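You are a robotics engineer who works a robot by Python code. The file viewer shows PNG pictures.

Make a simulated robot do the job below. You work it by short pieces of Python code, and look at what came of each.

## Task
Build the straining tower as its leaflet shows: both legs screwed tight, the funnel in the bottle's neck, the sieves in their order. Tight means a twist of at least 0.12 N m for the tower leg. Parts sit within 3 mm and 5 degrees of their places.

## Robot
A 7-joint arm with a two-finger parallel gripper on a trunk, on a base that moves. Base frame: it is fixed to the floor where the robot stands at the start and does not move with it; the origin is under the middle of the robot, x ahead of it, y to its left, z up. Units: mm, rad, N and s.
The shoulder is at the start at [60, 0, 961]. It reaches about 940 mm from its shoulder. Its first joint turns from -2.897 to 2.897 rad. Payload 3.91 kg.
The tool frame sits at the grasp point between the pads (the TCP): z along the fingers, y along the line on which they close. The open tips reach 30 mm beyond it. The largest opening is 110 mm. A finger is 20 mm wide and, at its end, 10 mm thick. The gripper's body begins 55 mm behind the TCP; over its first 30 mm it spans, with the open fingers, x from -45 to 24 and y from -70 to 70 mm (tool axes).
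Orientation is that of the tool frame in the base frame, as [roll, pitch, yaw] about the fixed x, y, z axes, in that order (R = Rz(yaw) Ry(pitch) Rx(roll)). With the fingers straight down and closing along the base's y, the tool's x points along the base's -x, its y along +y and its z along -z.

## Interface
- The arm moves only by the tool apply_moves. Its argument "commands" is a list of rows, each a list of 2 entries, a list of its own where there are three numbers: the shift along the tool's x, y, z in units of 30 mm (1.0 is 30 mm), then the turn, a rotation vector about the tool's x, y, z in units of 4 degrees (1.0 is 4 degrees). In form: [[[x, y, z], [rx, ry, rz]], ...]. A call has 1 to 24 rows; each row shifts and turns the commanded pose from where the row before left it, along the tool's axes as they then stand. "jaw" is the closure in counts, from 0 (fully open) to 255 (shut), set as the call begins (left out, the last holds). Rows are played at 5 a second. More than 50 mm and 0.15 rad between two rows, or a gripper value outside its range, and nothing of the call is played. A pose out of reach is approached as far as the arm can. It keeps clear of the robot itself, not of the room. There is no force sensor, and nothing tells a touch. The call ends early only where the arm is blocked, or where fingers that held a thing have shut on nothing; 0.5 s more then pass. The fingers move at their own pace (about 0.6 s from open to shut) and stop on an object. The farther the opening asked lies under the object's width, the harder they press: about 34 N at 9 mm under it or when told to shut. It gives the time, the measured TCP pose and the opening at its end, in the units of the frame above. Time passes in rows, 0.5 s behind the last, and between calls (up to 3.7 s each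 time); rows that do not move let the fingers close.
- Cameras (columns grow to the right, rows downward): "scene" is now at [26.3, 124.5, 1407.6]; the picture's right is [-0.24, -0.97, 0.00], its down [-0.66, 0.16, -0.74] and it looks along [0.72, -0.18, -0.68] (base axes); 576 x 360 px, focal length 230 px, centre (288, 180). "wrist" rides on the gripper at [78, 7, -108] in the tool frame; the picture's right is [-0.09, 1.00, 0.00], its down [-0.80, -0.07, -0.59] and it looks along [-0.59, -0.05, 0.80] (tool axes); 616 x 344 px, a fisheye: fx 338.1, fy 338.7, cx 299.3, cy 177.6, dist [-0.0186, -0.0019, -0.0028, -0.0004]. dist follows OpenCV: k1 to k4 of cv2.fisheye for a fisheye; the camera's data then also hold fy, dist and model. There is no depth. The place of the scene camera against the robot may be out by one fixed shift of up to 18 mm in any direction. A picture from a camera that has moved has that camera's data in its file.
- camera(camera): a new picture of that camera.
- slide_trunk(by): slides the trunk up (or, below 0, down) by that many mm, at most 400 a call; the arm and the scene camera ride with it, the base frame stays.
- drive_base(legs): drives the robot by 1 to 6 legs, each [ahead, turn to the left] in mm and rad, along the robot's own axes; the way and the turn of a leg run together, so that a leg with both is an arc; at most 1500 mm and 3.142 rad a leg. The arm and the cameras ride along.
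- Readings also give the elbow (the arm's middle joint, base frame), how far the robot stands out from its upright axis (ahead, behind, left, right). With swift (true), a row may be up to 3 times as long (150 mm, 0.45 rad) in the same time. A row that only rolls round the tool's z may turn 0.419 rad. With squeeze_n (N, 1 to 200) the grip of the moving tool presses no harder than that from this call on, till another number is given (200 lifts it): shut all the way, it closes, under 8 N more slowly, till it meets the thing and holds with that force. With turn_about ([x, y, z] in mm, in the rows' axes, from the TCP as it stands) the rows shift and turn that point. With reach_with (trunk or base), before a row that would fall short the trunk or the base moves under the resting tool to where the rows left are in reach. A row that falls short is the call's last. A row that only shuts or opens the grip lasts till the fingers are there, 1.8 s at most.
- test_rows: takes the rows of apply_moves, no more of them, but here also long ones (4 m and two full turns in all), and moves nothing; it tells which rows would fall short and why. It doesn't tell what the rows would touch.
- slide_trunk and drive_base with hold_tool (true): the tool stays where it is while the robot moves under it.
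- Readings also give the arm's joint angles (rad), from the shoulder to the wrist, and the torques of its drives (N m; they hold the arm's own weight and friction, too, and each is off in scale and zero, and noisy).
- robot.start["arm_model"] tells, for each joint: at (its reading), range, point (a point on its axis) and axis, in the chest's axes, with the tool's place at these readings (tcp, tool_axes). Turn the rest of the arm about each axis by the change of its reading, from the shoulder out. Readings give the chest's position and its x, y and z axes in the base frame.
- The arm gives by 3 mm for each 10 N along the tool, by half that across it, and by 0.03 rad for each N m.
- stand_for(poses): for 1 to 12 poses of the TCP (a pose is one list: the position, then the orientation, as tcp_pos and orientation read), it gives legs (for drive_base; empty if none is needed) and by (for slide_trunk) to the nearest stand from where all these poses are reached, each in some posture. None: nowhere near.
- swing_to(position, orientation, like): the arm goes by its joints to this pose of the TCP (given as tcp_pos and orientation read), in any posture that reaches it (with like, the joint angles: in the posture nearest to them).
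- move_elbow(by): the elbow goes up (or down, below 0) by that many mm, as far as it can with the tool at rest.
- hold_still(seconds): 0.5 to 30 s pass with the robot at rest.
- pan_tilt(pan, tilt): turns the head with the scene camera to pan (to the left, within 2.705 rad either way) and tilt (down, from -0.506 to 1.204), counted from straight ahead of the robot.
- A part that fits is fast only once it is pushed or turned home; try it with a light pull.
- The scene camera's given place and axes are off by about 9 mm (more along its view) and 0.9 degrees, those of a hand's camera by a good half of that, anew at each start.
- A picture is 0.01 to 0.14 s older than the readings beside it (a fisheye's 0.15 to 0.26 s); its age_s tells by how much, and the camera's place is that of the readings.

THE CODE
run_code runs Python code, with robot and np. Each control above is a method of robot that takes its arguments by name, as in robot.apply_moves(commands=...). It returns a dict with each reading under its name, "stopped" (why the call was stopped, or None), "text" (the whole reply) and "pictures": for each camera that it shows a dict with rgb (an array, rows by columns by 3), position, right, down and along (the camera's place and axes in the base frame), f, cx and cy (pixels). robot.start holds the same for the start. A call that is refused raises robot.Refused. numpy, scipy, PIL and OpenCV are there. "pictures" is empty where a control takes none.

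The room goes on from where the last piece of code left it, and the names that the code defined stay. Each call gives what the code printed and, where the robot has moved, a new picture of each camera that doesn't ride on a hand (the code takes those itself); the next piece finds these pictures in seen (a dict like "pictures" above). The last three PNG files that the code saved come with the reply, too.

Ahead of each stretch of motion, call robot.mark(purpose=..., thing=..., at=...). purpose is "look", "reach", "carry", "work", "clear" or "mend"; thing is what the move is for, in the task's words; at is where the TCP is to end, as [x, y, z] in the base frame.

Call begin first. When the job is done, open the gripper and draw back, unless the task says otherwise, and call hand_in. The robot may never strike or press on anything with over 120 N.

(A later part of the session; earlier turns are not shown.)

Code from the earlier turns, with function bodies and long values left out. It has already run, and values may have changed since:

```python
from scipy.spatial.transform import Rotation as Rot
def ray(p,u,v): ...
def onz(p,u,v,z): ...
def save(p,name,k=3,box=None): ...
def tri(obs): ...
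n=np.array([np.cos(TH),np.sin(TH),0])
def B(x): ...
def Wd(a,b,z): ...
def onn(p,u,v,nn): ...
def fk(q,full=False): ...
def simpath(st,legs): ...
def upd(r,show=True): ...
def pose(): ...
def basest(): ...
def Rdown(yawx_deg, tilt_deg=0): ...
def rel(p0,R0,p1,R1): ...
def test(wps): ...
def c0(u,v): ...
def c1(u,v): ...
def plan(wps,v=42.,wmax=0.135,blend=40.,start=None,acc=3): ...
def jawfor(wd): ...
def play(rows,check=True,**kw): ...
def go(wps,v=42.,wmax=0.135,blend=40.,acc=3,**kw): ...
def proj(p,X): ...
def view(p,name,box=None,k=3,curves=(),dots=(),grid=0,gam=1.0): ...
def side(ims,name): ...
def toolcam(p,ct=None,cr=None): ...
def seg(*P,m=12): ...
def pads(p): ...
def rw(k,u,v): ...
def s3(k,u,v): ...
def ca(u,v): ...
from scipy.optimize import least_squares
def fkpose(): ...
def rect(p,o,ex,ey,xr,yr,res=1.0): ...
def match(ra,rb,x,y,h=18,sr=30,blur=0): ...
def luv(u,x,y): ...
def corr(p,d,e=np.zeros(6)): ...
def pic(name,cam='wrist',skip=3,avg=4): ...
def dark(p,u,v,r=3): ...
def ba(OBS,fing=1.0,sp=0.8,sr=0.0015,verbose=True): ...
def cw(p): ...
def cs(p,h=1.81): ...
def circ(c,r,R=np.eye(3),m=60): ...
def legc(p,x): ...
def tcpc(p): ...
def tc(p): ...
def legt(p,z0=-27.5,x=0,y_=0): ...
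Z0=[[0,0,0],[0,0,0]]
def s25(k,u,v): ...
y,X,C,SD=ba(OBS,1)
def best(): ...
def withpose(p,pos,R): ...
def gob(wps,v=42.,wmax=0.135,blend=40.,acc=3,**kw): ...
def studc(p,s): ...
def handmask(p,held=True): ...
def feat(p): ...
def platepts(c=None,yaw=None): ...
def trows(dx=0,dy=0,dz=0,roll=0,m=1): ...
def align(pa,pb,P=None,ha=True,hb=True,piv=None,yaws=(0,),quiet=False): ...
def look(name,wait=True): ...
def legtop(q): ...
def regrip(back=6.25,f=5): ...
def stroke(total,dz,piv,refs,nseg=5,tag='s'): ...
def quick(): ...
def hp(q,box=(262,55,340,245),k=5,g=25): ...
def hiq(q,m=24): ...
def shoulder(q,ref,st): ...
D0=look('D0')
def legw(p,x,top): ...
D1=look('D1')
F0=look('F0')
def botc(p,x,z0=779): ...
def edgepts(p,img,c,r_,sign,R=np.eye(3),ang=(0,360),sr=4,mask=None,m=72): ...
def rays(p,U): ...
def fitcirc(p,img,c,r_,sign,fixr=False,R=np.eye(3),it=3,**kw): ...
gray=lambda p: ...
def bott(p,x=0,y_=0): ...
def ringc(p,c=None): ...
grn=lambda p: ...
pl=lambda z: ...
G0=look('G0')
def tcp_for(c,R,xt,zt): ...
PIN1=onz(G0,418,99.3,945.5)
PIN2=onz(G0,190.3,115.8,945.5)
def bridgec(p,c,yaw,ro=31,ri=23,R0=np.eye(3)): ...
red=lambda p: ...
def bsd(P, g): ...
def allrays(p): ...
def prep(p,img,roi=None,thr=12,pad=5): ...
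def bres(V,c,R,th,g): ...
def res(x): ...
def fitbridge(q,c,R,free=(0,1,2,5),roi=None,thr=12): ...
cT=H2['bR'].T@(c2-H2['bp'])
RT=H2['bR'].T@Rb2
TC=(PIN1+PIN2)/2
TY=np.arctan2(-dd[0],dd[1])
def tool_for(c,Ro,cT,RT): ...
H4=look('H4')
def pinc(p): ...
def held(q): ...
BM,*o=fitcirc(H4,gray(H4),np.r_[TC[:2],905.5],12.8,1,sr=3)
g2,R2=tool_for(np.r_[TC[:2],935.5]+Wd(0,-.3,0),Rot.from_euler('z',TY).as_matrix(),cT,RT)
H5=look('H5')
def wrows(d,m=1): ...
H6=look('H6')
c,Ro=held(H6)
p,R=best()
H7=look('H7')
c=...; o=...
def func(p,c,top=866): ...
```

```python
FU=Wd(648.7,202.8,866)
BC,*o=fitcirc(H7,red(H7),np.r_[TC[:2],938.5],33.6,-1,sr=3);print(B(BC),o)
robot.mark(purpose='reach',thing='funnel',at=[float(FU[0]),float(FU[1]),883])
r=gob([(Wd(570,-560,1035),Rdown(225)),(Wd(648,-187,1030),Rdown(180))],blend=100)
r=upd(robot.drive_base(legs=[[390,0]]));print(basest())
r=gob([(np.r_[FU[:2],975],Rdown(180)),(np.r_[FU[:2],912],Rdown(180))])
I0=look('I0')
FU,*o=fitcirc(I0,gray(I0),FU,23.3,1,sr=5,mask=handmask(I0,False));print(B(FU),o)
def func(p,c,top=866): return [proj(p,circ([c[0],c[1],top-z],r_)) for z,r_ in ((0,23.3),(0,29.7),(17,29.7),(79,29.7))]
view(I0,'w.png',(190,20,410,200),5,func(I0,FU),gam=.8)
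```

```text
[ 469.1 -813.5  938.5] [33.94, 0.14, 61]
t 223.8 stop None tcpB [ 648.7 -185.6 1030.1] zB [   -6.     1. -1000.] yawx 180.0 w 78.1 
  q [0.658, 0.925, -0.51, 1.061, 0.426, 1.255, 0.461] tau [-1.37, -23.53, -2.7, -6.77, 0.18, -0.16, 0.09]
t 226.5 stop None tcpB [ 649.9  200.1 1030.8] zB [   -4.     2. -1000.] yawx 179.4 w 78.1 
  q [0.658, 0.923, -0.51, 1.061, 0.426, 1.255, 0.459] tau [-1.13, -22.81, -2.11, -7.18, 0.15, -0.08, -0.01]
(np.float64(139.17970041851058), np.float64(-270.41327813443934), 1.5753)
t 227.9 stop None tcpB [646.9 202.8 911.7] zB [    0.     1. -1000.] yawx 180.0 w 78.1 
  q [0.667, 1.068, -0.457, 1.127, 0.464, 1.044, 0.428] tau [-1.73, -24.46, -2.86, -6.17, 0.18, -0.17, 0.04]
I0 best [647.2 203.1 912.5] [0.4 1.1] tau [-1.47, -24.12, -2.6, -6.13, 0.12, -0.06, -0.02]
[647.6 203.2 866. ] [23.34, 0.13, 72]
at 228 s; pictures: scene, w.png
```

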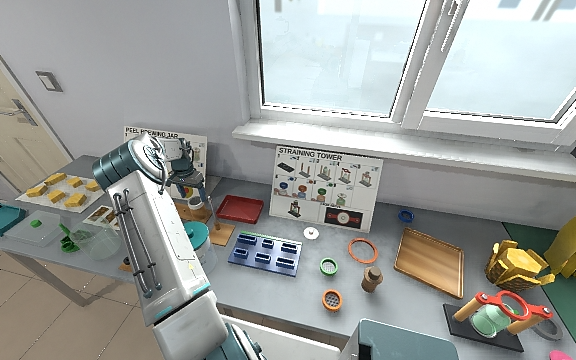

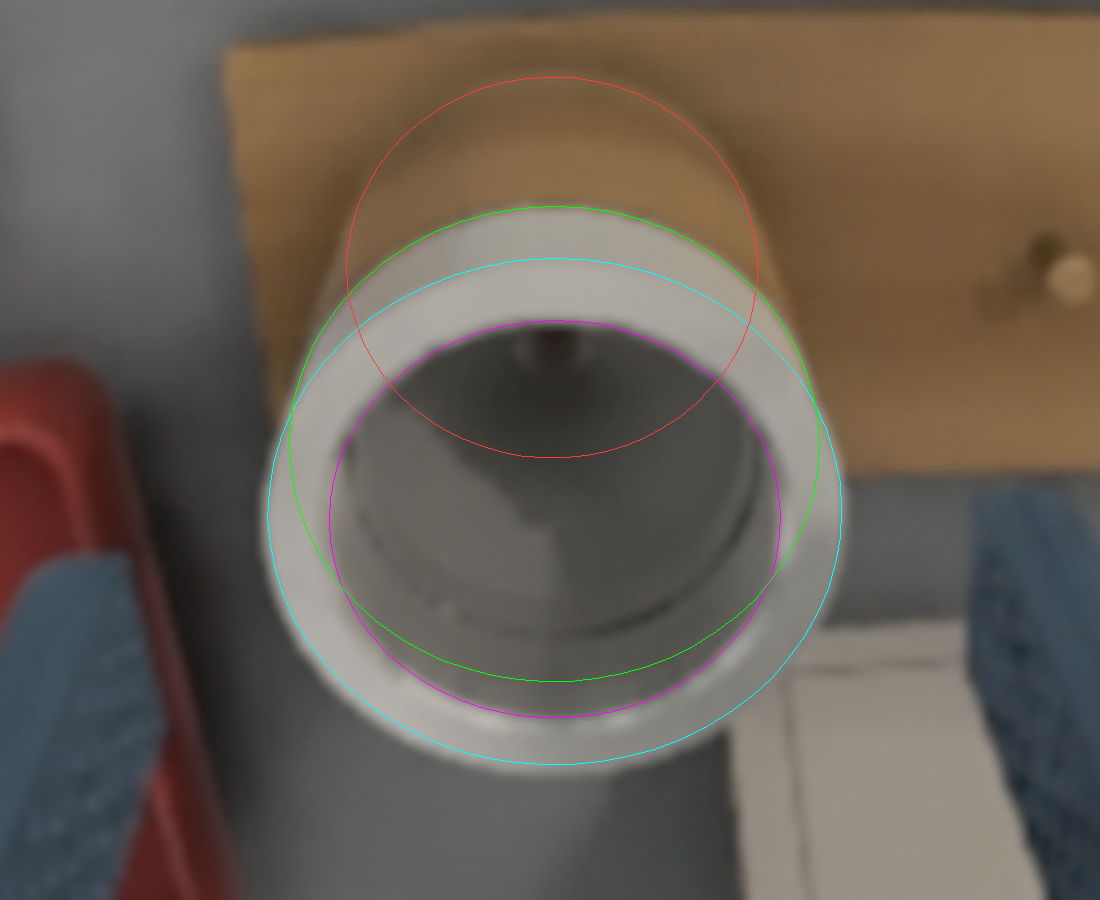

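```python
FU=FU+Wd(.6,0,0)
r=gob([(np.r_[FU[:2],883.5],Rdown(180))],v=15)
r=play([Z0],jaw=255,squeeze_n=15)
I1=look('I1',wait=False)
fT,*o=fitcirc(tc(I1),gray(I1),np.array([0,0,17.5]),23.3,1,sr=5,mask=handmask(I1,False));print(fT,o)
assert 56<r['width']<64
robot.mark(purpose='carry',thing='funnel',at=[float(BC[0]),float(BC[1]),972])
p,R=best()
r=gob([(p+[0,0,110],R)],v=30)
I2=look('I2',wait=False)
side([view(q,None,(190,0,410,240),4,func(tc(q),fT,17.5)[:2],gam=.8) for q in (I1,I2)],'w.png')
```

```text
t 229.5 stop None tcpB [650.3 202.4 883. ] zB [    0.     2. -1000.] yawx 180.0 w 78.1 
  q [0.677, 1.114, -0.443, 1.124, 0.475, 1.0, 0.422] tau [-1.31, -24.08, -2.49, -7.17, 0.15, -0.17, 0.04]
t 231.1 stop None tcpB [649.2 202.  883.1] zB [    0.     1. -1000.] yawx 180.0 w 59.2 
  q [0.675, 1.112, -0.443, 1.124, 0.475, 1.0, 0.422] tau [-1.07, -24.17, -2.74, -6.28, 0.21, -0.19, 0.03]
I1 best [649.2 202.7 883.2] [0.4 1. ] tau [-1.07, -24.17, -2.74, -6.28, 0.21, -0.19, 0.03]
[ 0.4 -0.1 17.5] [23.42, 0.14, 66]
t 232.8 stop None tcpB [650.  202.8 994.9] zB [    0.     2. -1000.] yawx 180.0 w 59.2 
  q [0.667, 0.962, -0.478, 1.087, 0.421, 1.182, 0.454] tau [-0.69, -23.08, -2.36, -7.56, 0.13, -0.08, 0.01]
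I2 best [650.2 202.9 994.5] [0.1 1. ] tau [-0.69, -23.08, -2.36, -7.56, 0.13, -0.08, 0.01]
at 233 s; pictures: scene, w.png
```

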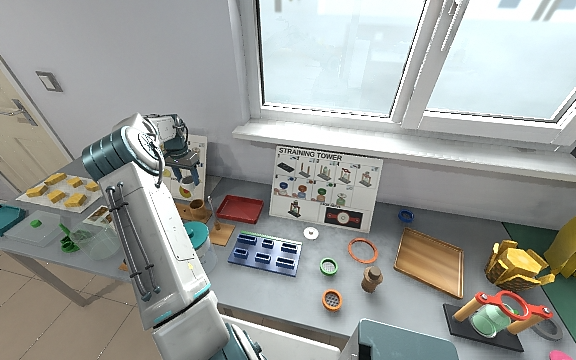

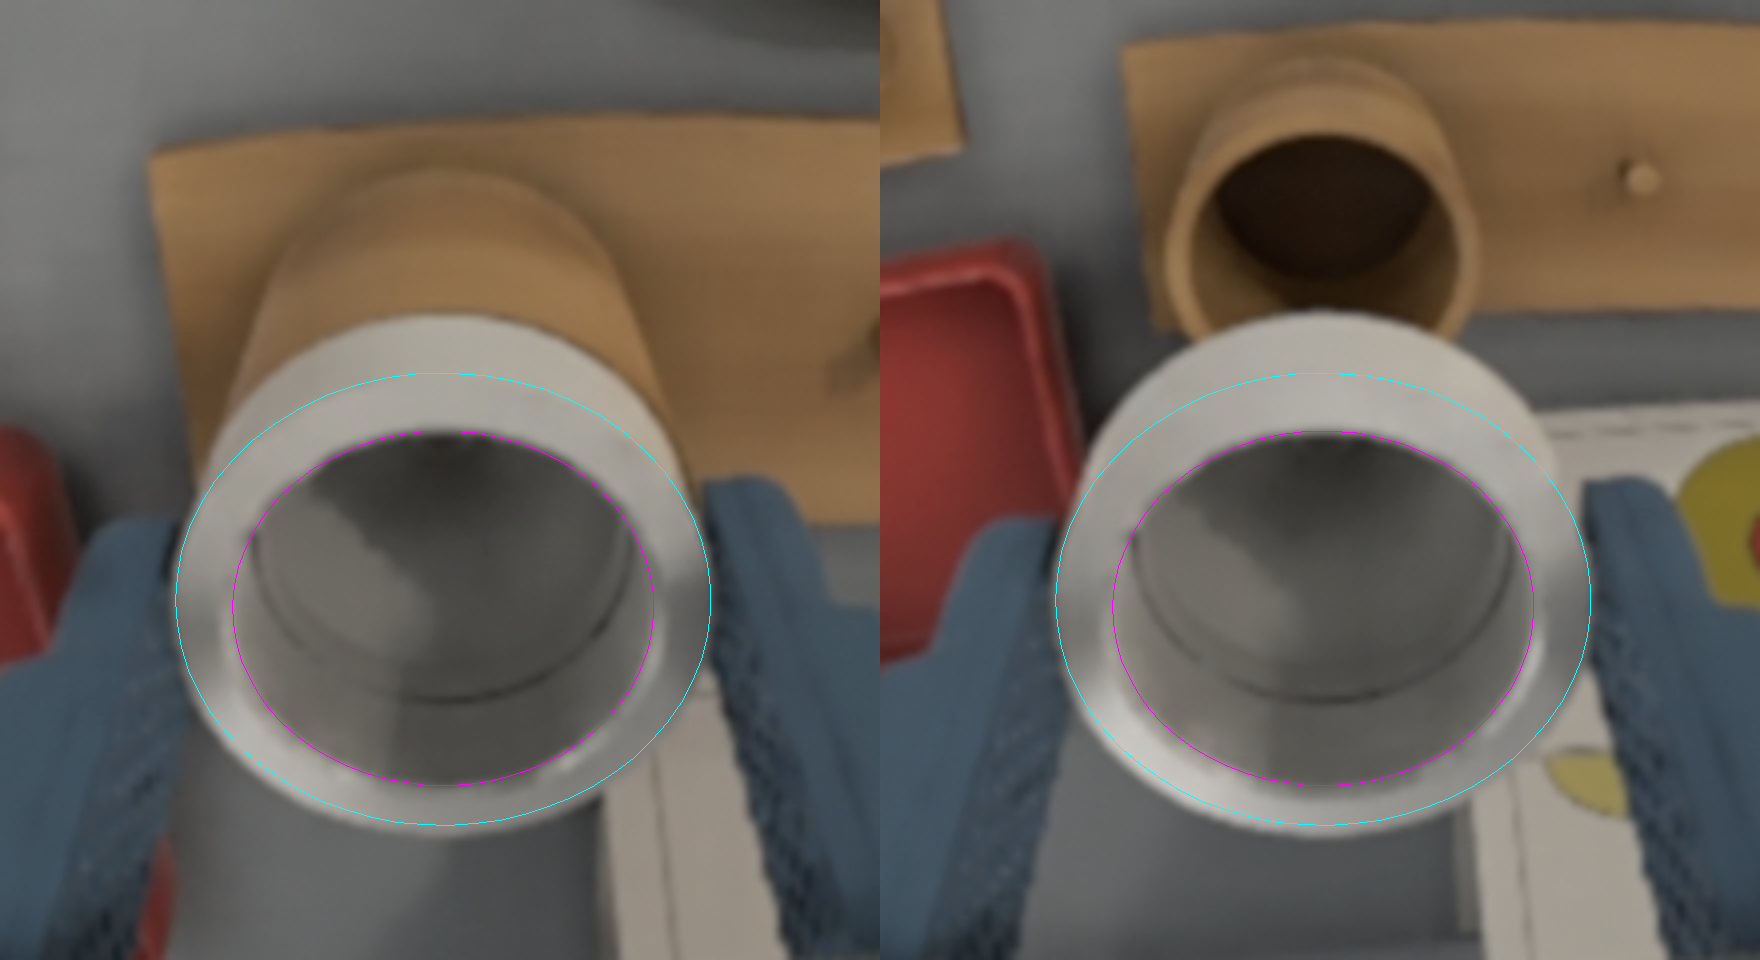

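```python
r=gob([(Wd(640,180,1090),Rdown(180)),(Wd(570,-150,1095),Rdown(180)),(Wd(470,-520,1080),Rdown(180))],blend=60)
r=upd(robot.drive_base(legs=[[-290,0]]));print(basest())
Rt=Rdown(180);AX=Wd(468.7,-813.6,0)
r=gob([(np.r_[AX[:2],1050],Rt),(np.r_[AX[:2],1015],Rt)],v=25,blend=15)
I3=look('I3')
view(I3,'w.png',(150,0,450,240),4,bridgec(I3,np.r_[AX[:2],938.5],TY,33.6,27),gam=.8,dots=proj(I3,[PIN1,PIN2]),grid=10)
```

```text
t 237.6 stop None tcpB [ 472.3 -521.1 1081.8] zB [    0.     2. -1000.] yawx 180.0 w 59.2 
  q [1.667, 0.415, -0.82, 1.888, 0.363, 0.993, -1.072] tau [-1.76, -13.95, -1.94, -6.43, 0.04, -0.19, 0.02]
t 239.8 stop None tcpB [ 471.2 -811.7 1081.9] zB [   -2.     3. -1000.] yawx 179.8 w 59.2 
  q [1.667, 0.415, -0.82, 1.888, 0.361, 0.993, -1.07] tau [-1.01, -13.0, -1.99, -6.71, 0.18, 0.01, -0.07]
(np.float64(140.87860576017943), np.float64(-562.2620638448481), 1.5743)
t 241.6 stop None tcpB [ 469.8 -812.4 1015. ] zB [   -2.     3. -1000.] yawx 179.8 w 59.2 
  q [1.738, 0.513, -0.745, 1.963, 0.463, 0.841, -1.161] tau [-0.88, -15.0, -2.66, -6.11, 0.14, -0.04, 0.06]
I3 best [ 470.1 -812.1 1015.4] [-1.   1.4] tau [-1.0, -14.67, -2.35, -6.0, 0.11, -0.08, 0.07]
at 242 s; pictures: scene, w.png
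```

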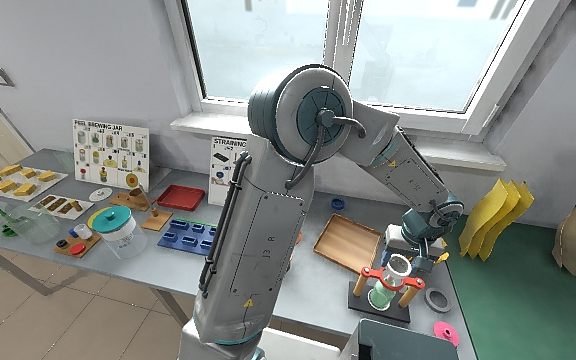

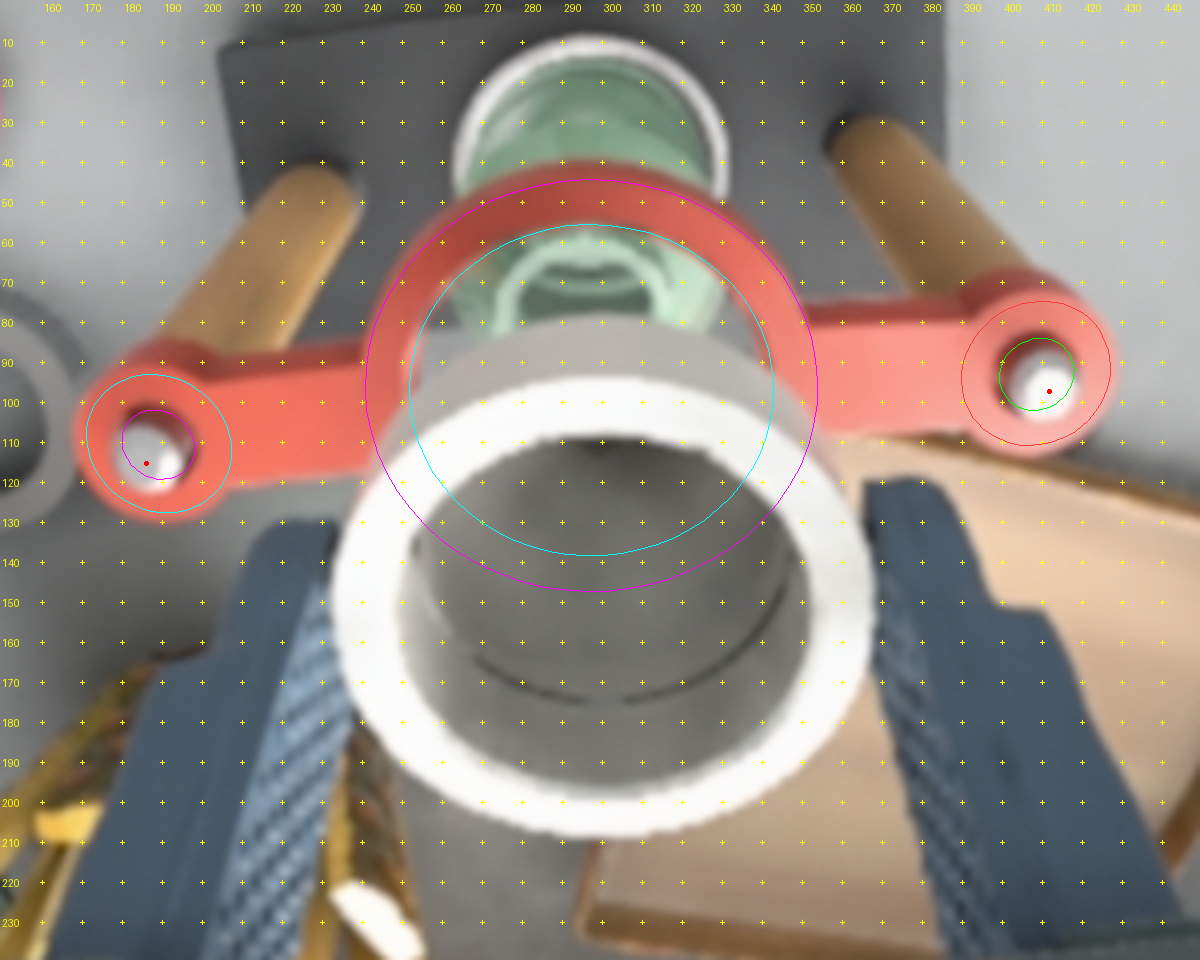

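```python
tg=AX+Wd(.3,.1,0)
r=gob([(np.r_[tg[:2],995],Rt),(np.r_[tg[:2],970.3],Rt)],v=7,blend=3)
I4=look('I4')
view(I4,'w.png',(130,0,470,240),4,bridgec(I4,np.r_[AX[:2],938.5],TY,33.6,27)+func(tc(I4),fT,17.5)[:2],gam=.8)
```

```text
t 244.1 stop None tcpB [ 467.9 -815.   972.8] zB [   -2.     1. -1000.] yawx 179.8 w 59.2 
  q [1.798, 0.586, -0.679, 1.988, 0.538, 0.75, -1.225] tau [-1.09, -12.68, -2.26, -3.93, 0.25, -0.38, -0.04]
I4 best [ 468.5 -815.   972.6] [-0.2 -0. ] tau [-1.48, -13.56, -2.07, -3.89, 0.08, -0.26, 0.04]
at 245 s; pictures: scene, w.png
```

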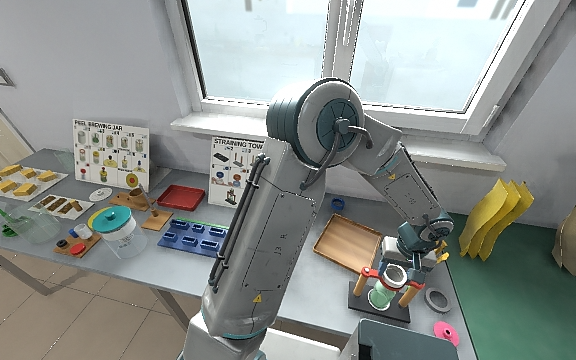

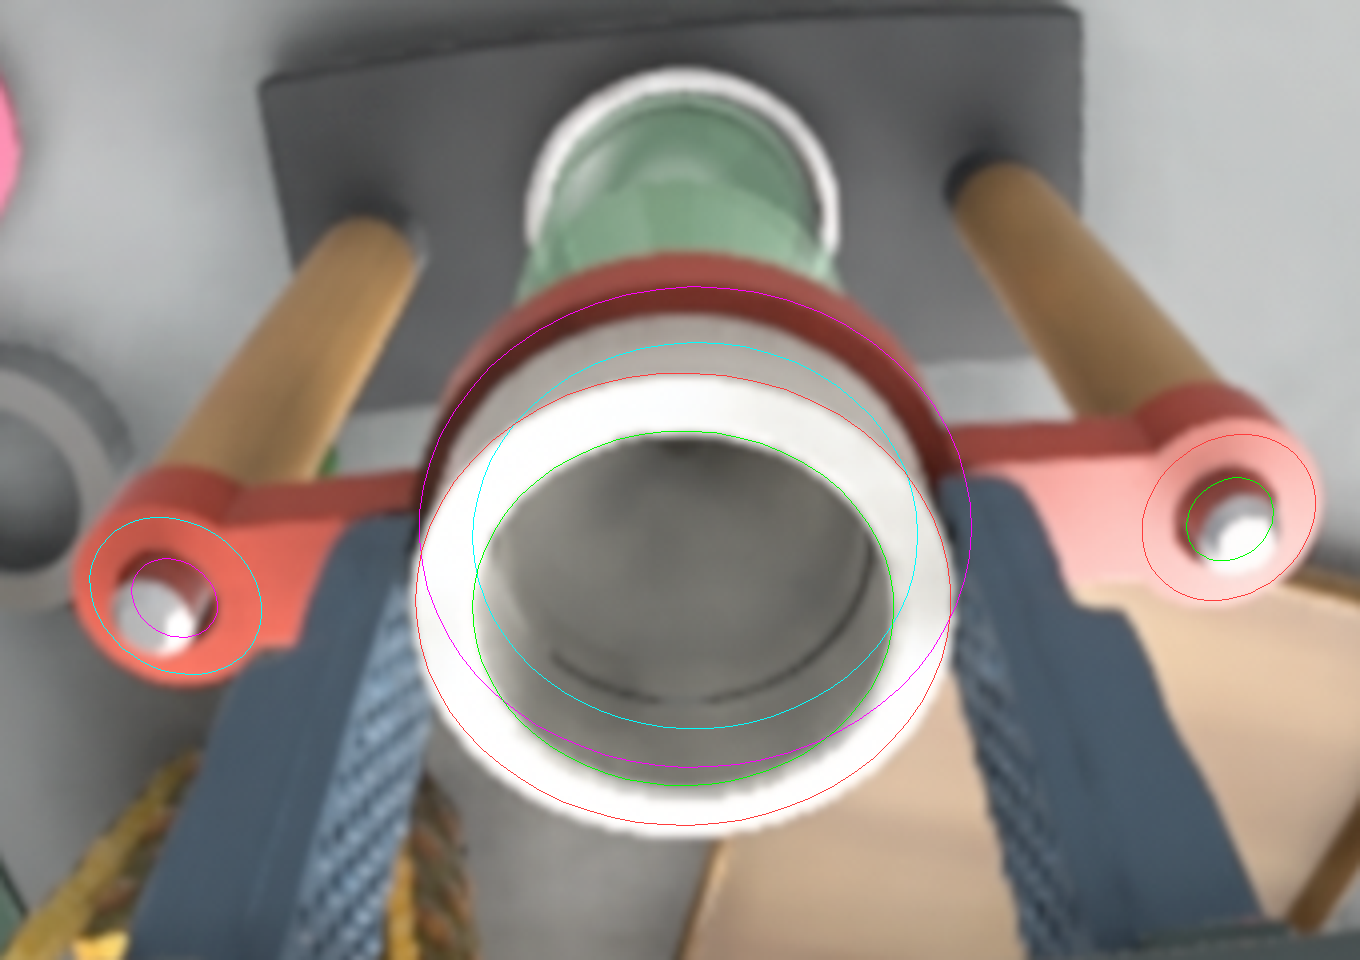

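```python
robot.mark(purpose='clear',thing='funnel',at=[float(AX[0]),float(AX[1]),1015])
r=play(wrows(Wd(0,.6,2.2),1))
r=play([Z0],jaw=jawfor(78))
p,R=best()
r=gob([(p+[0,0,45],R)],v=30)
J0=look('J0')
FC,*o=fitcirc(J0,gray(J0),np.r_[AX[:2],955.3],23.3,1,sr=4,mask=handmask(J0,False));print('funnel',B(FC),o)
blu=lambda p:p['rgb'][...,2].astype(float)-p['rgb'][...,0]
BL=Wd(855,-658,799)
Rg=Rdown(180,20)
robot.mark(purpose='reach',thing='blue sieve',at=Wd(853,-658,818).tolist())
r=gob([(Wd(580,-760,1010),Rdown(180,6)),(Wd(740,-675,915),Rg),(Wd(825,-658,858),Rg)],blend=70)
J1=look('J1')
def sievec(p,c,R=np.eye(3)): return [proj(p,circ(c-R[:,2]*z,r_,R)) for z,r_ in ((0,23.3),(0,29.7),(15,29.7),(20,22.5))]
side([view(J0,None,(190,0,410,200),4,sievec(J0,FC)[:3],gam=.8),view(J1,None,(190,30,410,230),4,sievec(J1,BL),gam=.6,grid=10)],'w.png')
```

```text
t 245.2 stop None tcpB [ 466.4 -814.7  972.7] zB [   -2.     1. -1000.] yawx 179.8 w 59.2 
  q [1.796, 0.585, -0.679, 1.991, 0.536, 0.749, -1.223] tau [-1.15, -15.0, -2.12, -4.54, 0.08, 0.02, -0.03]
t 245.8 stop None tcpB [ 466.4 -814.7  972.5] zB [    1.    -0. -1000.] yawx -179.7 w 78.5 
  q [1.798, 0.585, -0.677, 1.991, 0.534, 0.749, -1.232] tau [-1.16, -15.49, -2.41, -5.04, 0.14, -0.11, 0.11]
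t 247.0 stop None tcpB [ 467.5 -814.2 1017.1] zB [    2.    -0. -1000.] yawx -179.7 w 78.5 
  q [1.744, 0.506, -0.74, 1.962, 0.454, 0.845, -1.162] tau [-1.56, -14.32, -2.67, -5.73, -0.02, -0.1, 0.03]
J0 best [ 469.1 -813.7 1017. ] [1.  1.3] tau [-1.45, -14.06, -2.51, -5.88, 0.11, -0.15, 0.03]
funnel [ 467.9 -814.3  955.3] [23.05, 0.12, 72]
t 250.6 stop None tcpB [ 824.5 -659.5  857.9] zB [ 342.   -4. -940.] yawx 179.8 w 78.5 
  q [1.58, 1.131, -0.452, 1.225, 0.838, 0.621, -0.782] tau [-0.99, -24.67, -2.59, -5.97, 0.41, -0.42, 0.03]
J1 best [ 825.4 -659.6  858.1] [343.   -4.9] tau [-1.24, -24.39, -2.7, -5.74, 0.24, -0.43, -0.01]
at 251 s; pictures: scene, w.png
```

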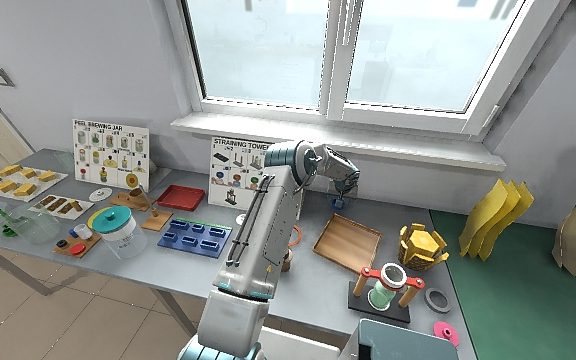

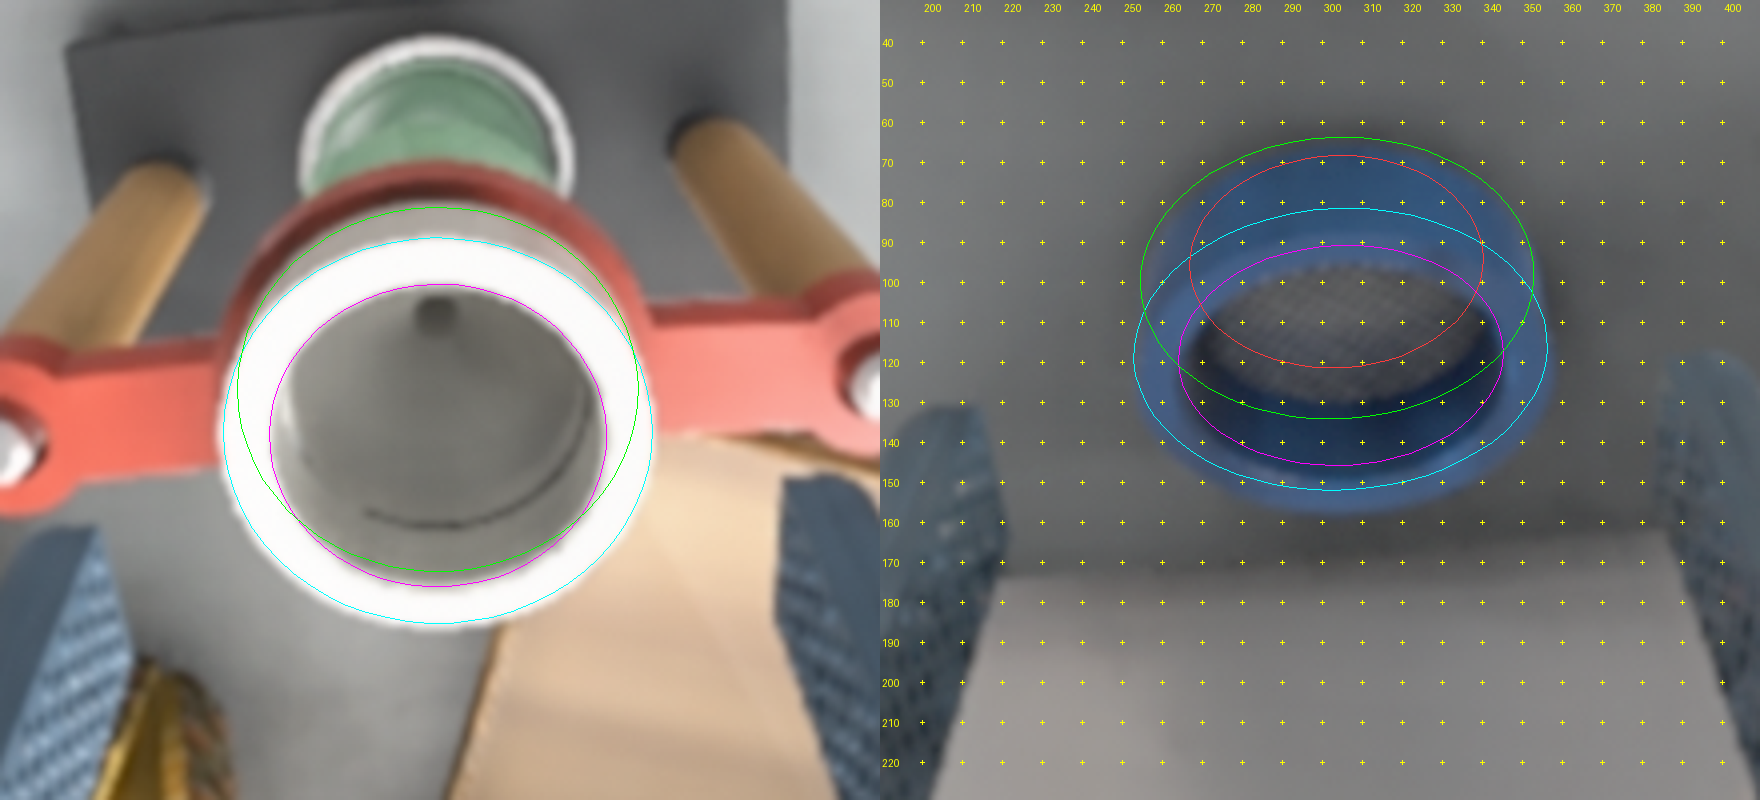

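```python
def sres(V,c,R,g):
    ro,ri,h,hm=g;o,D,tg=V;ol=(o-c)@R;Dl=D@R
    def at(z): return ol[:2]+Dl[:,:2]*((z-ol[2])/Dl[:,2])[:,None]
    a,b=at(0),at(-h);ab=b-a;k=np.clip(-(a*ab).sum(1)/(ab*ab).sum(1),0,1);do=np.linalg.norm(a+ab*k[:,None],axis=1)-ro
    di=ri-np.maximum(np.linalg.norm(a,axis=1),np.linalg.norm(at(-hm),axis=1))
    d=np.maximum(do,di);px=np.linalg.norm(ol)/338
    return 1/(1+np.exp(np.clip(d/(px*.8),-30,30)))-tg
def roi_of(p,c,m=12):
    u=proj(p,np.vstack([circ(c,32),circ(c-[0,0,22],32)]));return tuple(int(v) for v in np.clip(np.r_[u.min(0)-m,u.max(0)+m],0,[616,344,616,344]))
def fitsieve(ps,fn,c0,g0,thr,freeg=True):
    Vs=[prep(p,fn(p),roi_of(p,c0),thr=thr) for p in ps]
    def res(x):
        return np.r_[np.concatenate([sres(V,c0+x[:3]+(x[4+3*i:7+3*i] if i else 0),np.eye(3),g0+x[3:7]) for i,V in enumerate(Vs)]),x[7:]*.7,x[3:7]*(.01 if freeg else 30)]
    s=least_squares(res,np.full(4+3*len(ps),.3),loss='soft_l1',f_scale=.3,x_scale=1.)
    print(B(c0+s.x[:3]),g0+s.x[3:7],s.x[7:],round(s.fun.std(),3));return c0+s.x[:3],g0+s.x[3:7]
G_S=np.array([29.7,23.3,17,20])
BL,G_S=fitsieve([J1,H7,C['B2'],C['A7']],blu,Wd(856,-658,802),G_S,12)
org=lambda p:p['rgb'][...,0].astype(float)-p['rgb'][...,2]
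OR,_=fitsieve([F0,C['A7']],org,Wd(432,-384,802),G_S,60)
GR,_=fitsieve([F0,G0],grn,Wd(540,-362,802),G_S,15,False)
view(J1,'w.png',(190,30,410,230),4,[proj(J1,circ(BL-[0,0,z],r_)) for z,r_ in ((0,G_S[0]),(0,G_S[1]),(G_S[2],G_S[0]))],gam=.6)
print('wall',B(onz(J1,300,170,778)))
```

```text
[ 856.7 -657.5  802.3] [29.7 24.4 18.4 18.3] [-0.6  1.7  0.3 -2.7  1.3  0.2  0.  -1.4  1. ] 0.171
[ 431.5 -382.2  799.9] [29.9 23.8 17.8 16.8] [ 0.3  0.1 -0.3] 0.133
[ 540.4 -359.2  801.4] [29.7 24.4 18.4 18.3] [-0.1  0.  -0.1] 0.213
wall [ 935.5 -666.4  778. ]
at 251 s; pictures: w.png
```

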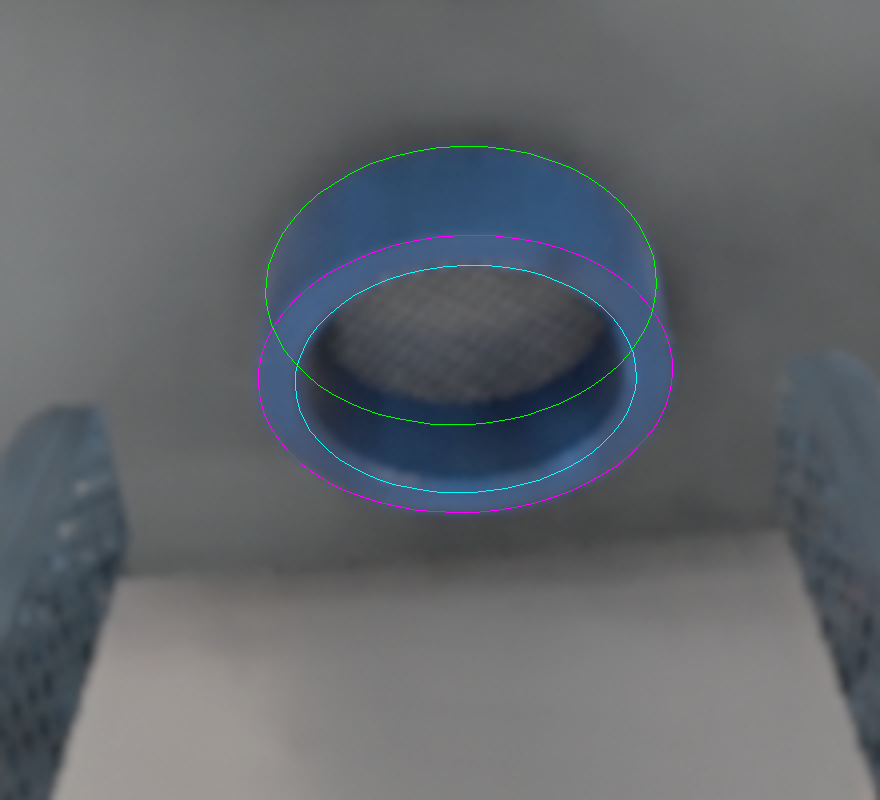

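```python
g=tcp_for(np.r_[BL[:2],786.5]-5*n,Rg,10,30);print(B(g))
r=gob([(g,Rg)],v=18)
r=play([Z0],jaw=255,squeeze_n=15)
J2=look('J2')
c,_=fitsieve([J2],blu,BL,G_S,12,False)
cT=J2['bR'].T@(c-J2['bp']);RT=J2['bR'].T;print(cT)
def sievec(p,c,R=np.eye(3)): return [proj(p,circ(c-R[:,2]*z,r_,R)) for z,r_ in ((0,23.3),(0,29.7),(18,29.7),(24,22.3))]
view(J2,'w.png',(190,30,410,250),4,sievec(J2,c),gam=.6)
```

```text
[ 850.9 -657.5  818.1]
t 252.5 stop None tcpB [ 849.9 -657.4  816.7] zB [ 339.   -1. -941.] yawx -179.8 w 78.5 
  q [1.6, 1.265, -0.454, 1.052, 0.827, 0.648, -0.726] tau [-1.43, -24.62, -2.58, -6.52, 0.32, -0.53, 0.07]
t 253.8 stop None tcpB [ 850.4 -657.7  817.5] zB [ 339.   -1. -941.] yawx -179.8 w 59.0 
  q [1.6, 1.265, -0.454, 1.051, 0.827, 0.648, -0.723] tau [-1.53, -24.37, -2.77, -6.84, 0.11, -0.26, 0.07]
J2 best [ 850.2 -657.7  817.3] [339.1  -1.9] tau [-1.26, -25.48, -2.88, -6.21, 0.29, -0.37, 0.03]
[ 856.9 -657.7  801.5] [29.7 24.4 18.4 18.3] [] 0.197
[-0.9  0.  17.2]
at 254 s; pictures: scene, w.png
```

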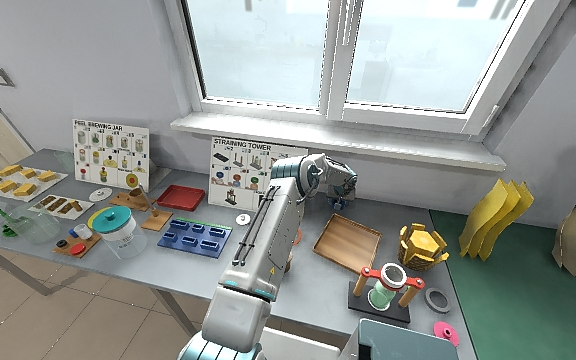

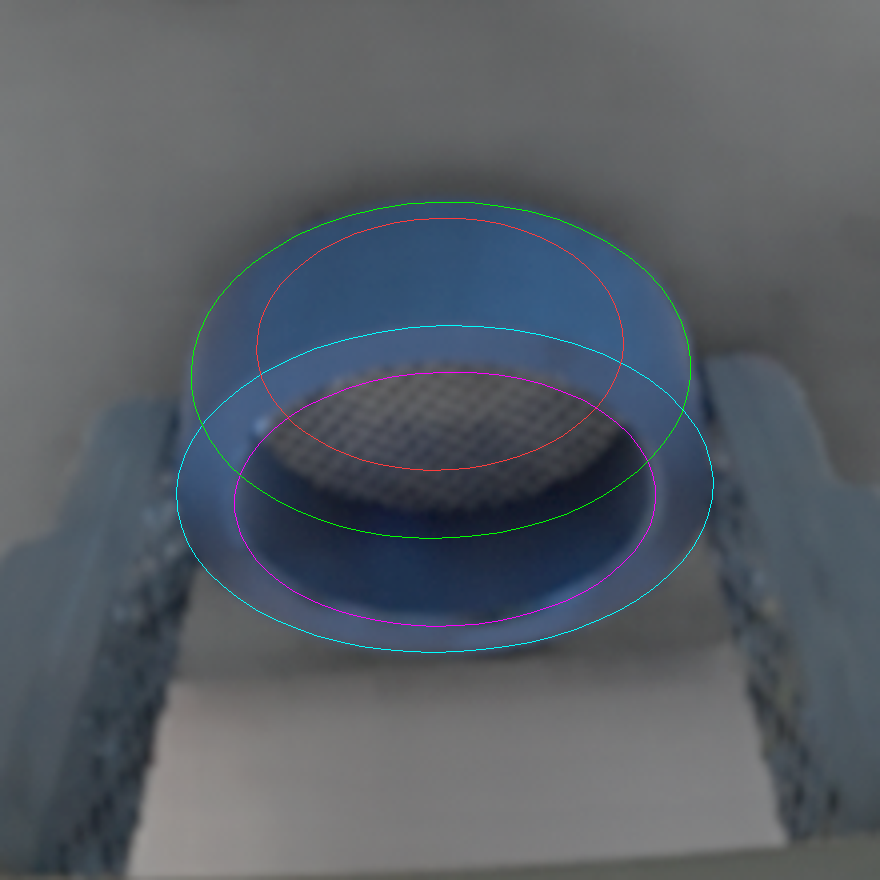

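```python
robot.mark(purpose='carry',thing='blue sieve',at=[float(FC[0]),float(FC[1]),989])
p,R=best()
g2,R2=tool_for(np.r_[FC[:2],988],np.eye(3),cT,RT)
r=gob([(p+Wd(-5,0,35),R2),(Wd(740,-690,930),R2),(Wd(580,-770,1030),R2),(g2+[0,0,25],R2),(g2,R2)],blend=40)
J3=look('J3')
c3=J3['bp']+J3['bR']@cT;print(B(c3),B((J3['bR']@RT)[:,2])*1000)
def func(p,c,top=866): return [proj(p,circ([c[0],c[1],top-z],r_)) for z,r_ in ((0,23.3),(0,29.7),(17,29.7))]
view(J3,'w.png',(130,0,470,220),5,func(J3,FC,955.3)+sievec(J3,c3)[:3],dots=proj(J3,[PIN1,PIN2]),grid=10)
```

```text
t 257.7 stop None tcpB [ 460.1 -814.1 1002.8] zB [ 338.   -0. -941.] yawx -179.8 w 58.8 
  q [2.042, 0.386, -0.492, 2.159, 0.878, 0.6, -1.646] tau [-1.31, -13.43, -0.88, -5.69, 0.48, -0.22, 0.01]
J3 best [ 460.7 -813.1 1002.9] [338.8  -0.9] tau [-1.46, -13.77, -0.39, -5.83, 0.34, -0.09, 0.05]
[ 467.4 -813.1  987. ] [   0.3   -1.  1000. ]
at 258 s; pictures: scene, w.png
```

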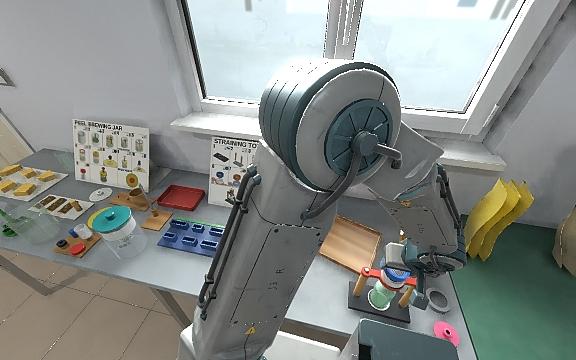

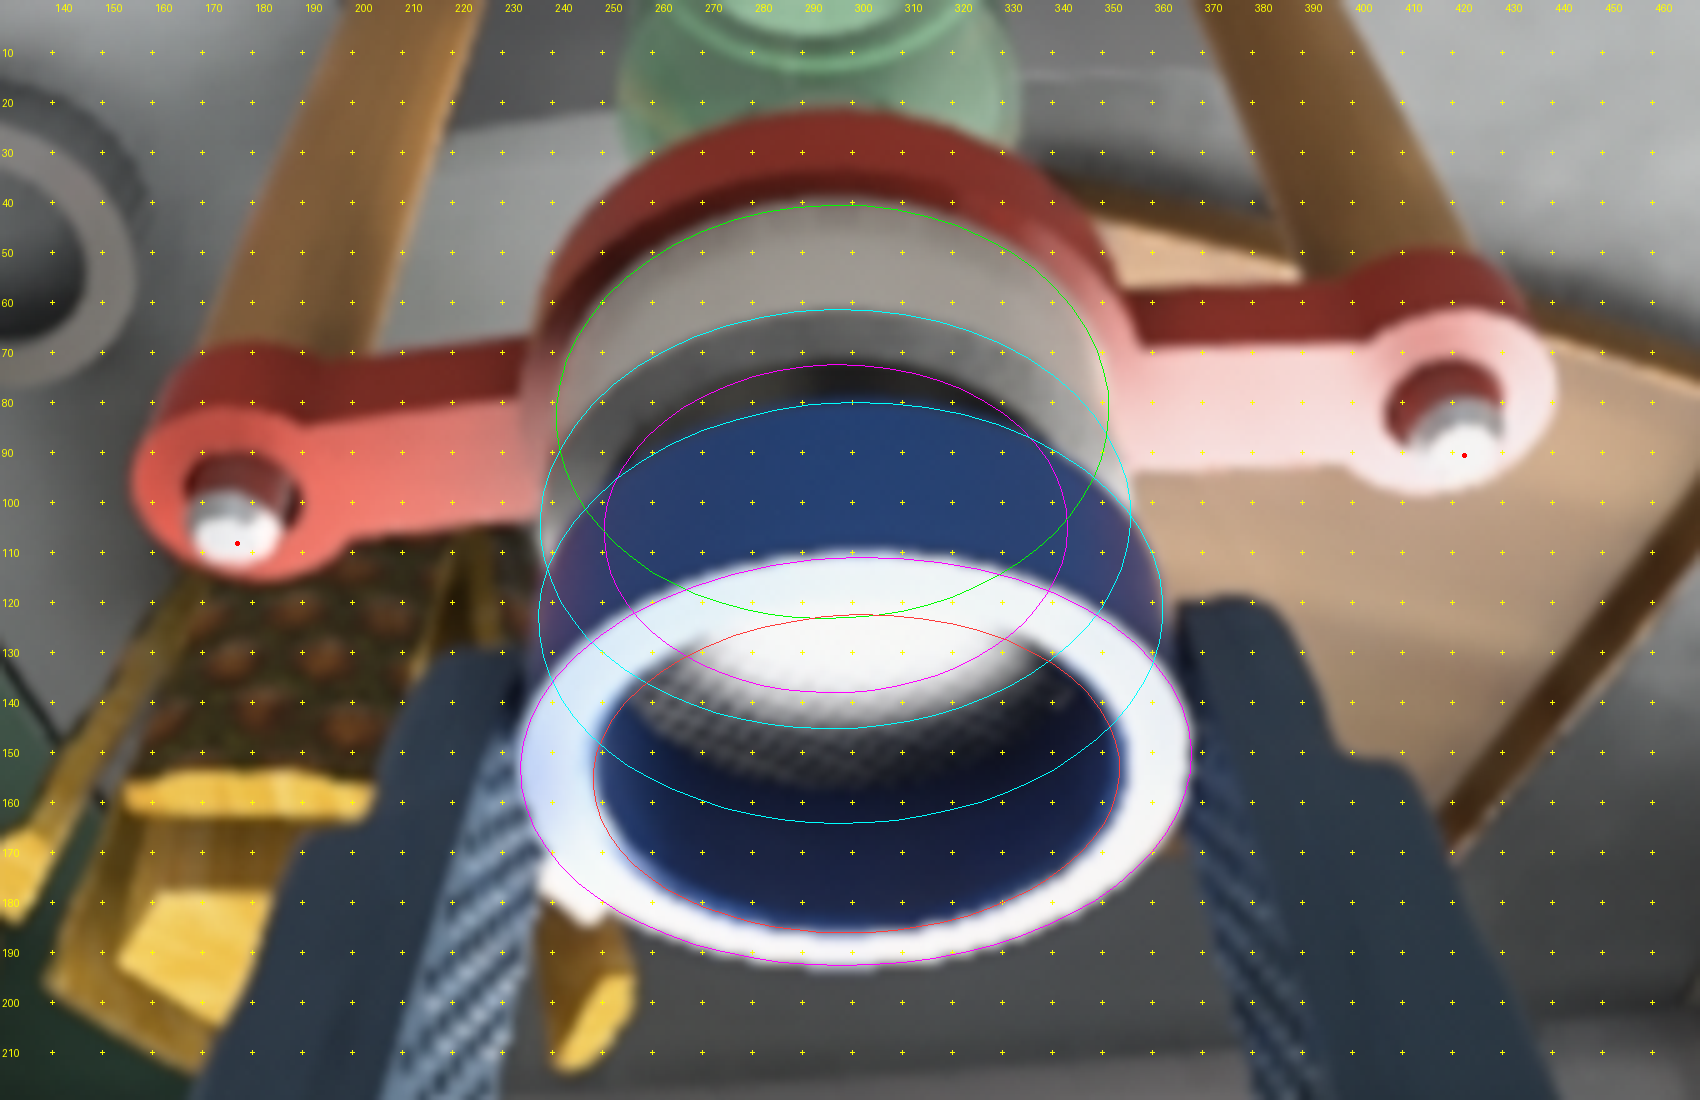

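```python
g2,R2=tool_for(np.r_[FC[:2],971]+Wd(-.2,0,0),np.eye(3),cT,RT)
r=gob([(g2+[0,0,12],R2),(g2,R2)],v=4,blend=2,acc=2)
J4=look('J4')
c3=J4['bp']+J4['bR']@cT;print(B(c3),B((J4['bR']@RT)[:,2])*1000)
view(J4,'w.png',(130,0,470,220),5,func(J4,FC,955.3)[1:]+sievec(J4,c3)[1:2],dots=proj(J4,[PIN1,PIN2]))
```

```text
t 259.6 stop None tcpB [ 462.8 -814.8  990.4] zB [ 344.    1. -939.] yawx -179.8 w 58.8 
  q [2.072, 0.417, -0.464, 2.161, 0.934, 0.579, -1.703] tau [-1.08, -10.43, -0.7, -3.45, -0.09, -0.37, 0.03]
J4 best [ 462.5 -814.9  989.9] [341.8  -0.2] tau [-1.32, -10.65, -0.97, -3.07, 0.01, -0.31, 0.05]
[ 469.3 -814.9  974.1] [  -2.9   -2.1 1000. ]
at 260 s; pictures: scene, w.png
```

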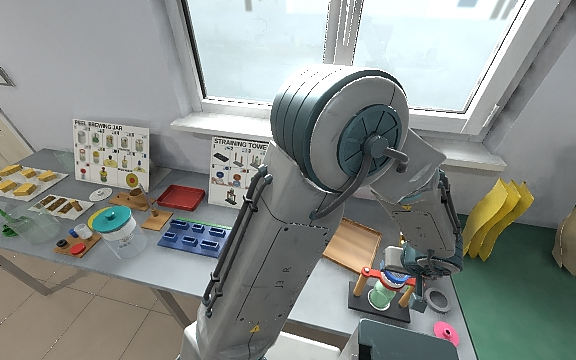

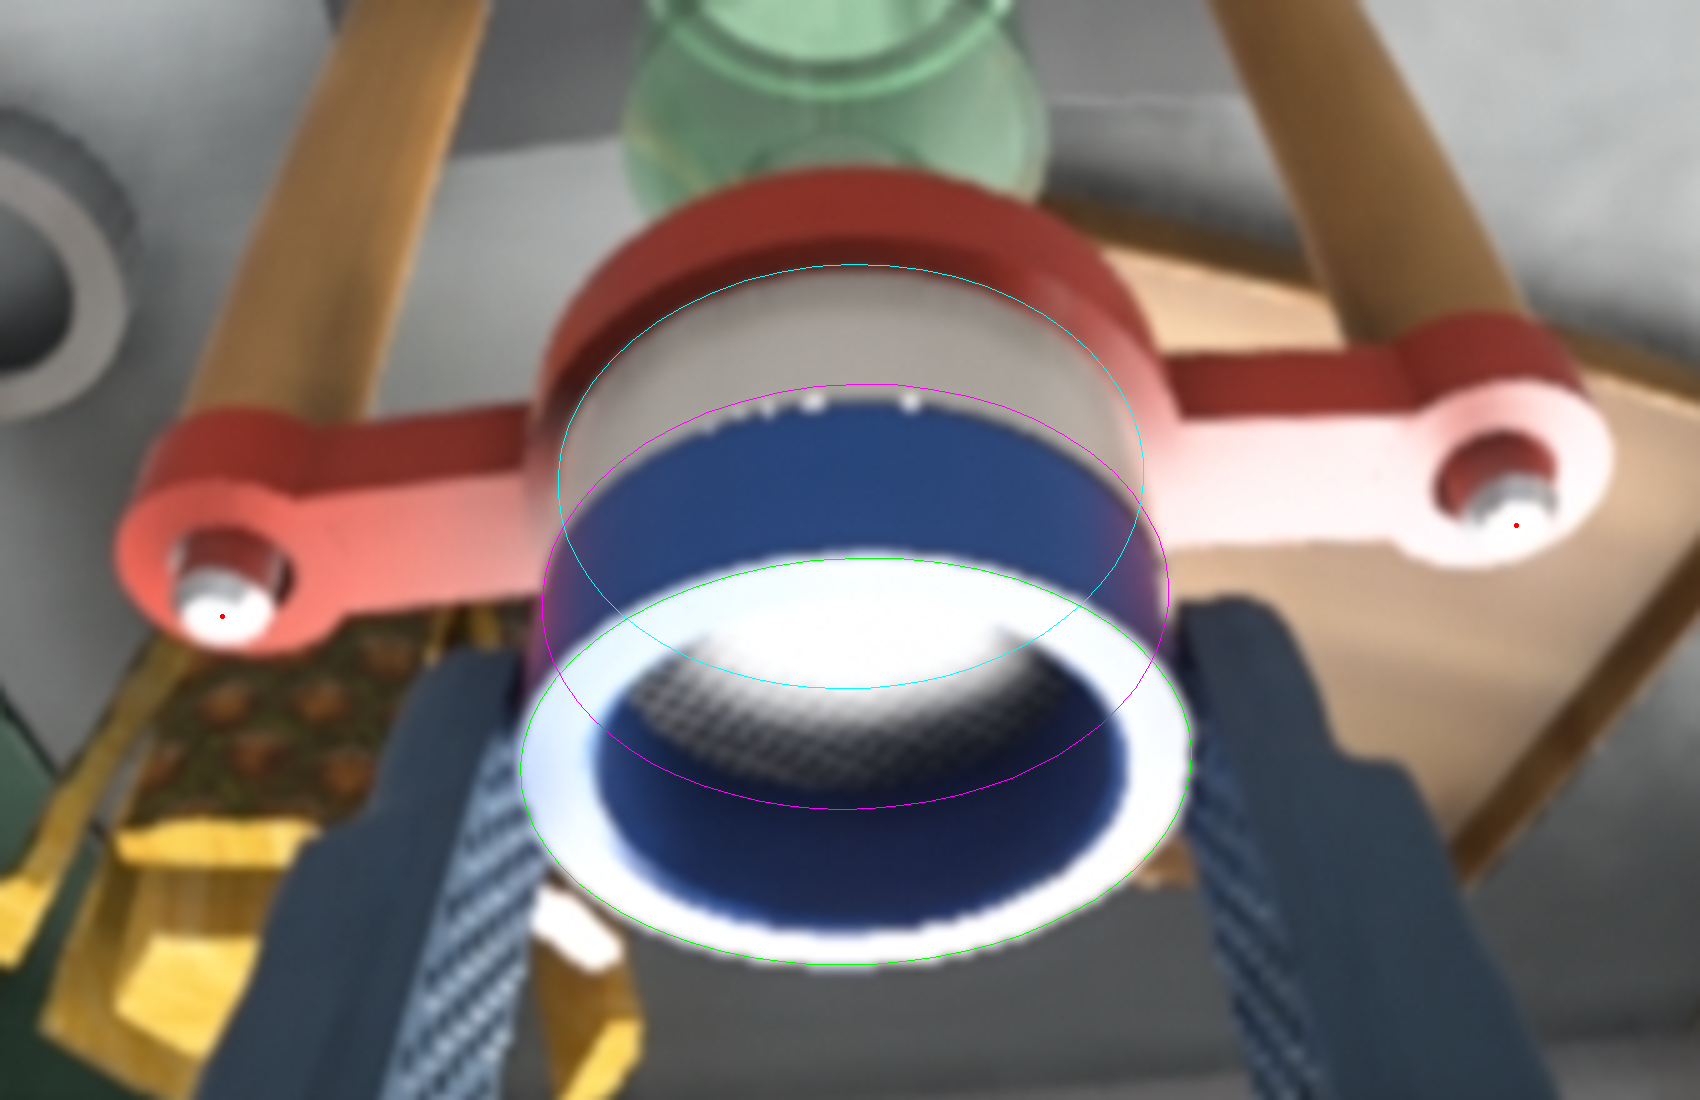

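```python
robot.mark(purpose='clear',thing='blue sieve',at=[float(FC[0]),float(FC[1]),1035])
r=play(wrows(Wd(0,0,3),1))
r=play([Z0],jaw=jawfor(78))
p,R=best()
r=gob([(p+[0,0,25],R),(np.r_[FC[:2],1038],Rdown(180,8))],v=30,blend=10)
J5=look('J5',wait=False)
robot.mark(purpose='reach',thing='orange sieve',at=[float(OR[0]),float(OR[1]),817])
Rt=Rdown(180)
r=gob([(Wd(470,-620,1030),Rt),(Wd(440,-400,985),Rt),(np.r_[OR[:2],930],Rt),(np.r_[OR[:2],848],Rt)],blend=60)
K0=look('K0')
G_O=np.array([29.9,23.8,17.8,16.8])
c,_=fitsieve([K0],org,OR,G_O,60,False)
side([view(J5,None,(150,0,450,220),3),view(K0,None,(190,20,410,220),4,sievec(K0,c)[:3])],'w.png')
```

```text
t 260.6 stop None tcpB [ 461.3 -815.6  990.2] zB [ 341.   -1. -940.] yawx -179.8 w 58.8 
  q [2.07, 0.415, -0.468, 2.161, 0.927, 0.581, -1.698] tau [-0.82, -12.91, -1.08, -5.59, 0.17, -0.12, 0.0]
t 261.2 stop None tcpB [ 461.1 -815.7  990.1] zB [ 341.   -1. -940.] yawx -179.8 w 78.0 
  q [2.07, 0.415, -0.468, 2.161, 0.927, 0.581, -1.7] tau [-1.8, -13.97, -1.01, -5.12, 0.28, -0.09, 0.02]
t 262.7 stop None tcpB [ 466.4 -814.3 1041.6] zB [ 143.   -4. -990.] yawx 179.9 w 78.0 
  q [1.829, 0.393, -0.667, 2.014, 0.504, 0.78, -1.229] tau [-1.43, -13.63, -1.75, -6.3, 0.21, -0.09, 0.02]
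J5 best [ 466.4 -814.2 1040.8] [142.6  -2.8] tau [-1.43, -13.63, -1.75, -6.3, 0.21, -0.09, 0.02]
t 266.2 stop None tcpB [ 433.6 -383.6  849.2] zB [   -3.     3. -1000.] yawx -179.8 w 78.0 
  q [1.108, 0.62, -0.099, 2.438, 0.607, 0.108, -0.223] tau [-1.18, -14.58, 0.5, -0.81, 0.22, -0.12, -0.01]
K0 best [ 434.3 -383.1  849.3] [-2.6  3.5] tau [-1.55, -14.56, 0.44, -0.96, 0.05, -0.07, 0.0]
[ 431.2 -384.   801.7] [29.9 23.6 17.8 16.8] [] 0.174
at 267 s; pictures: scene, w.png
```

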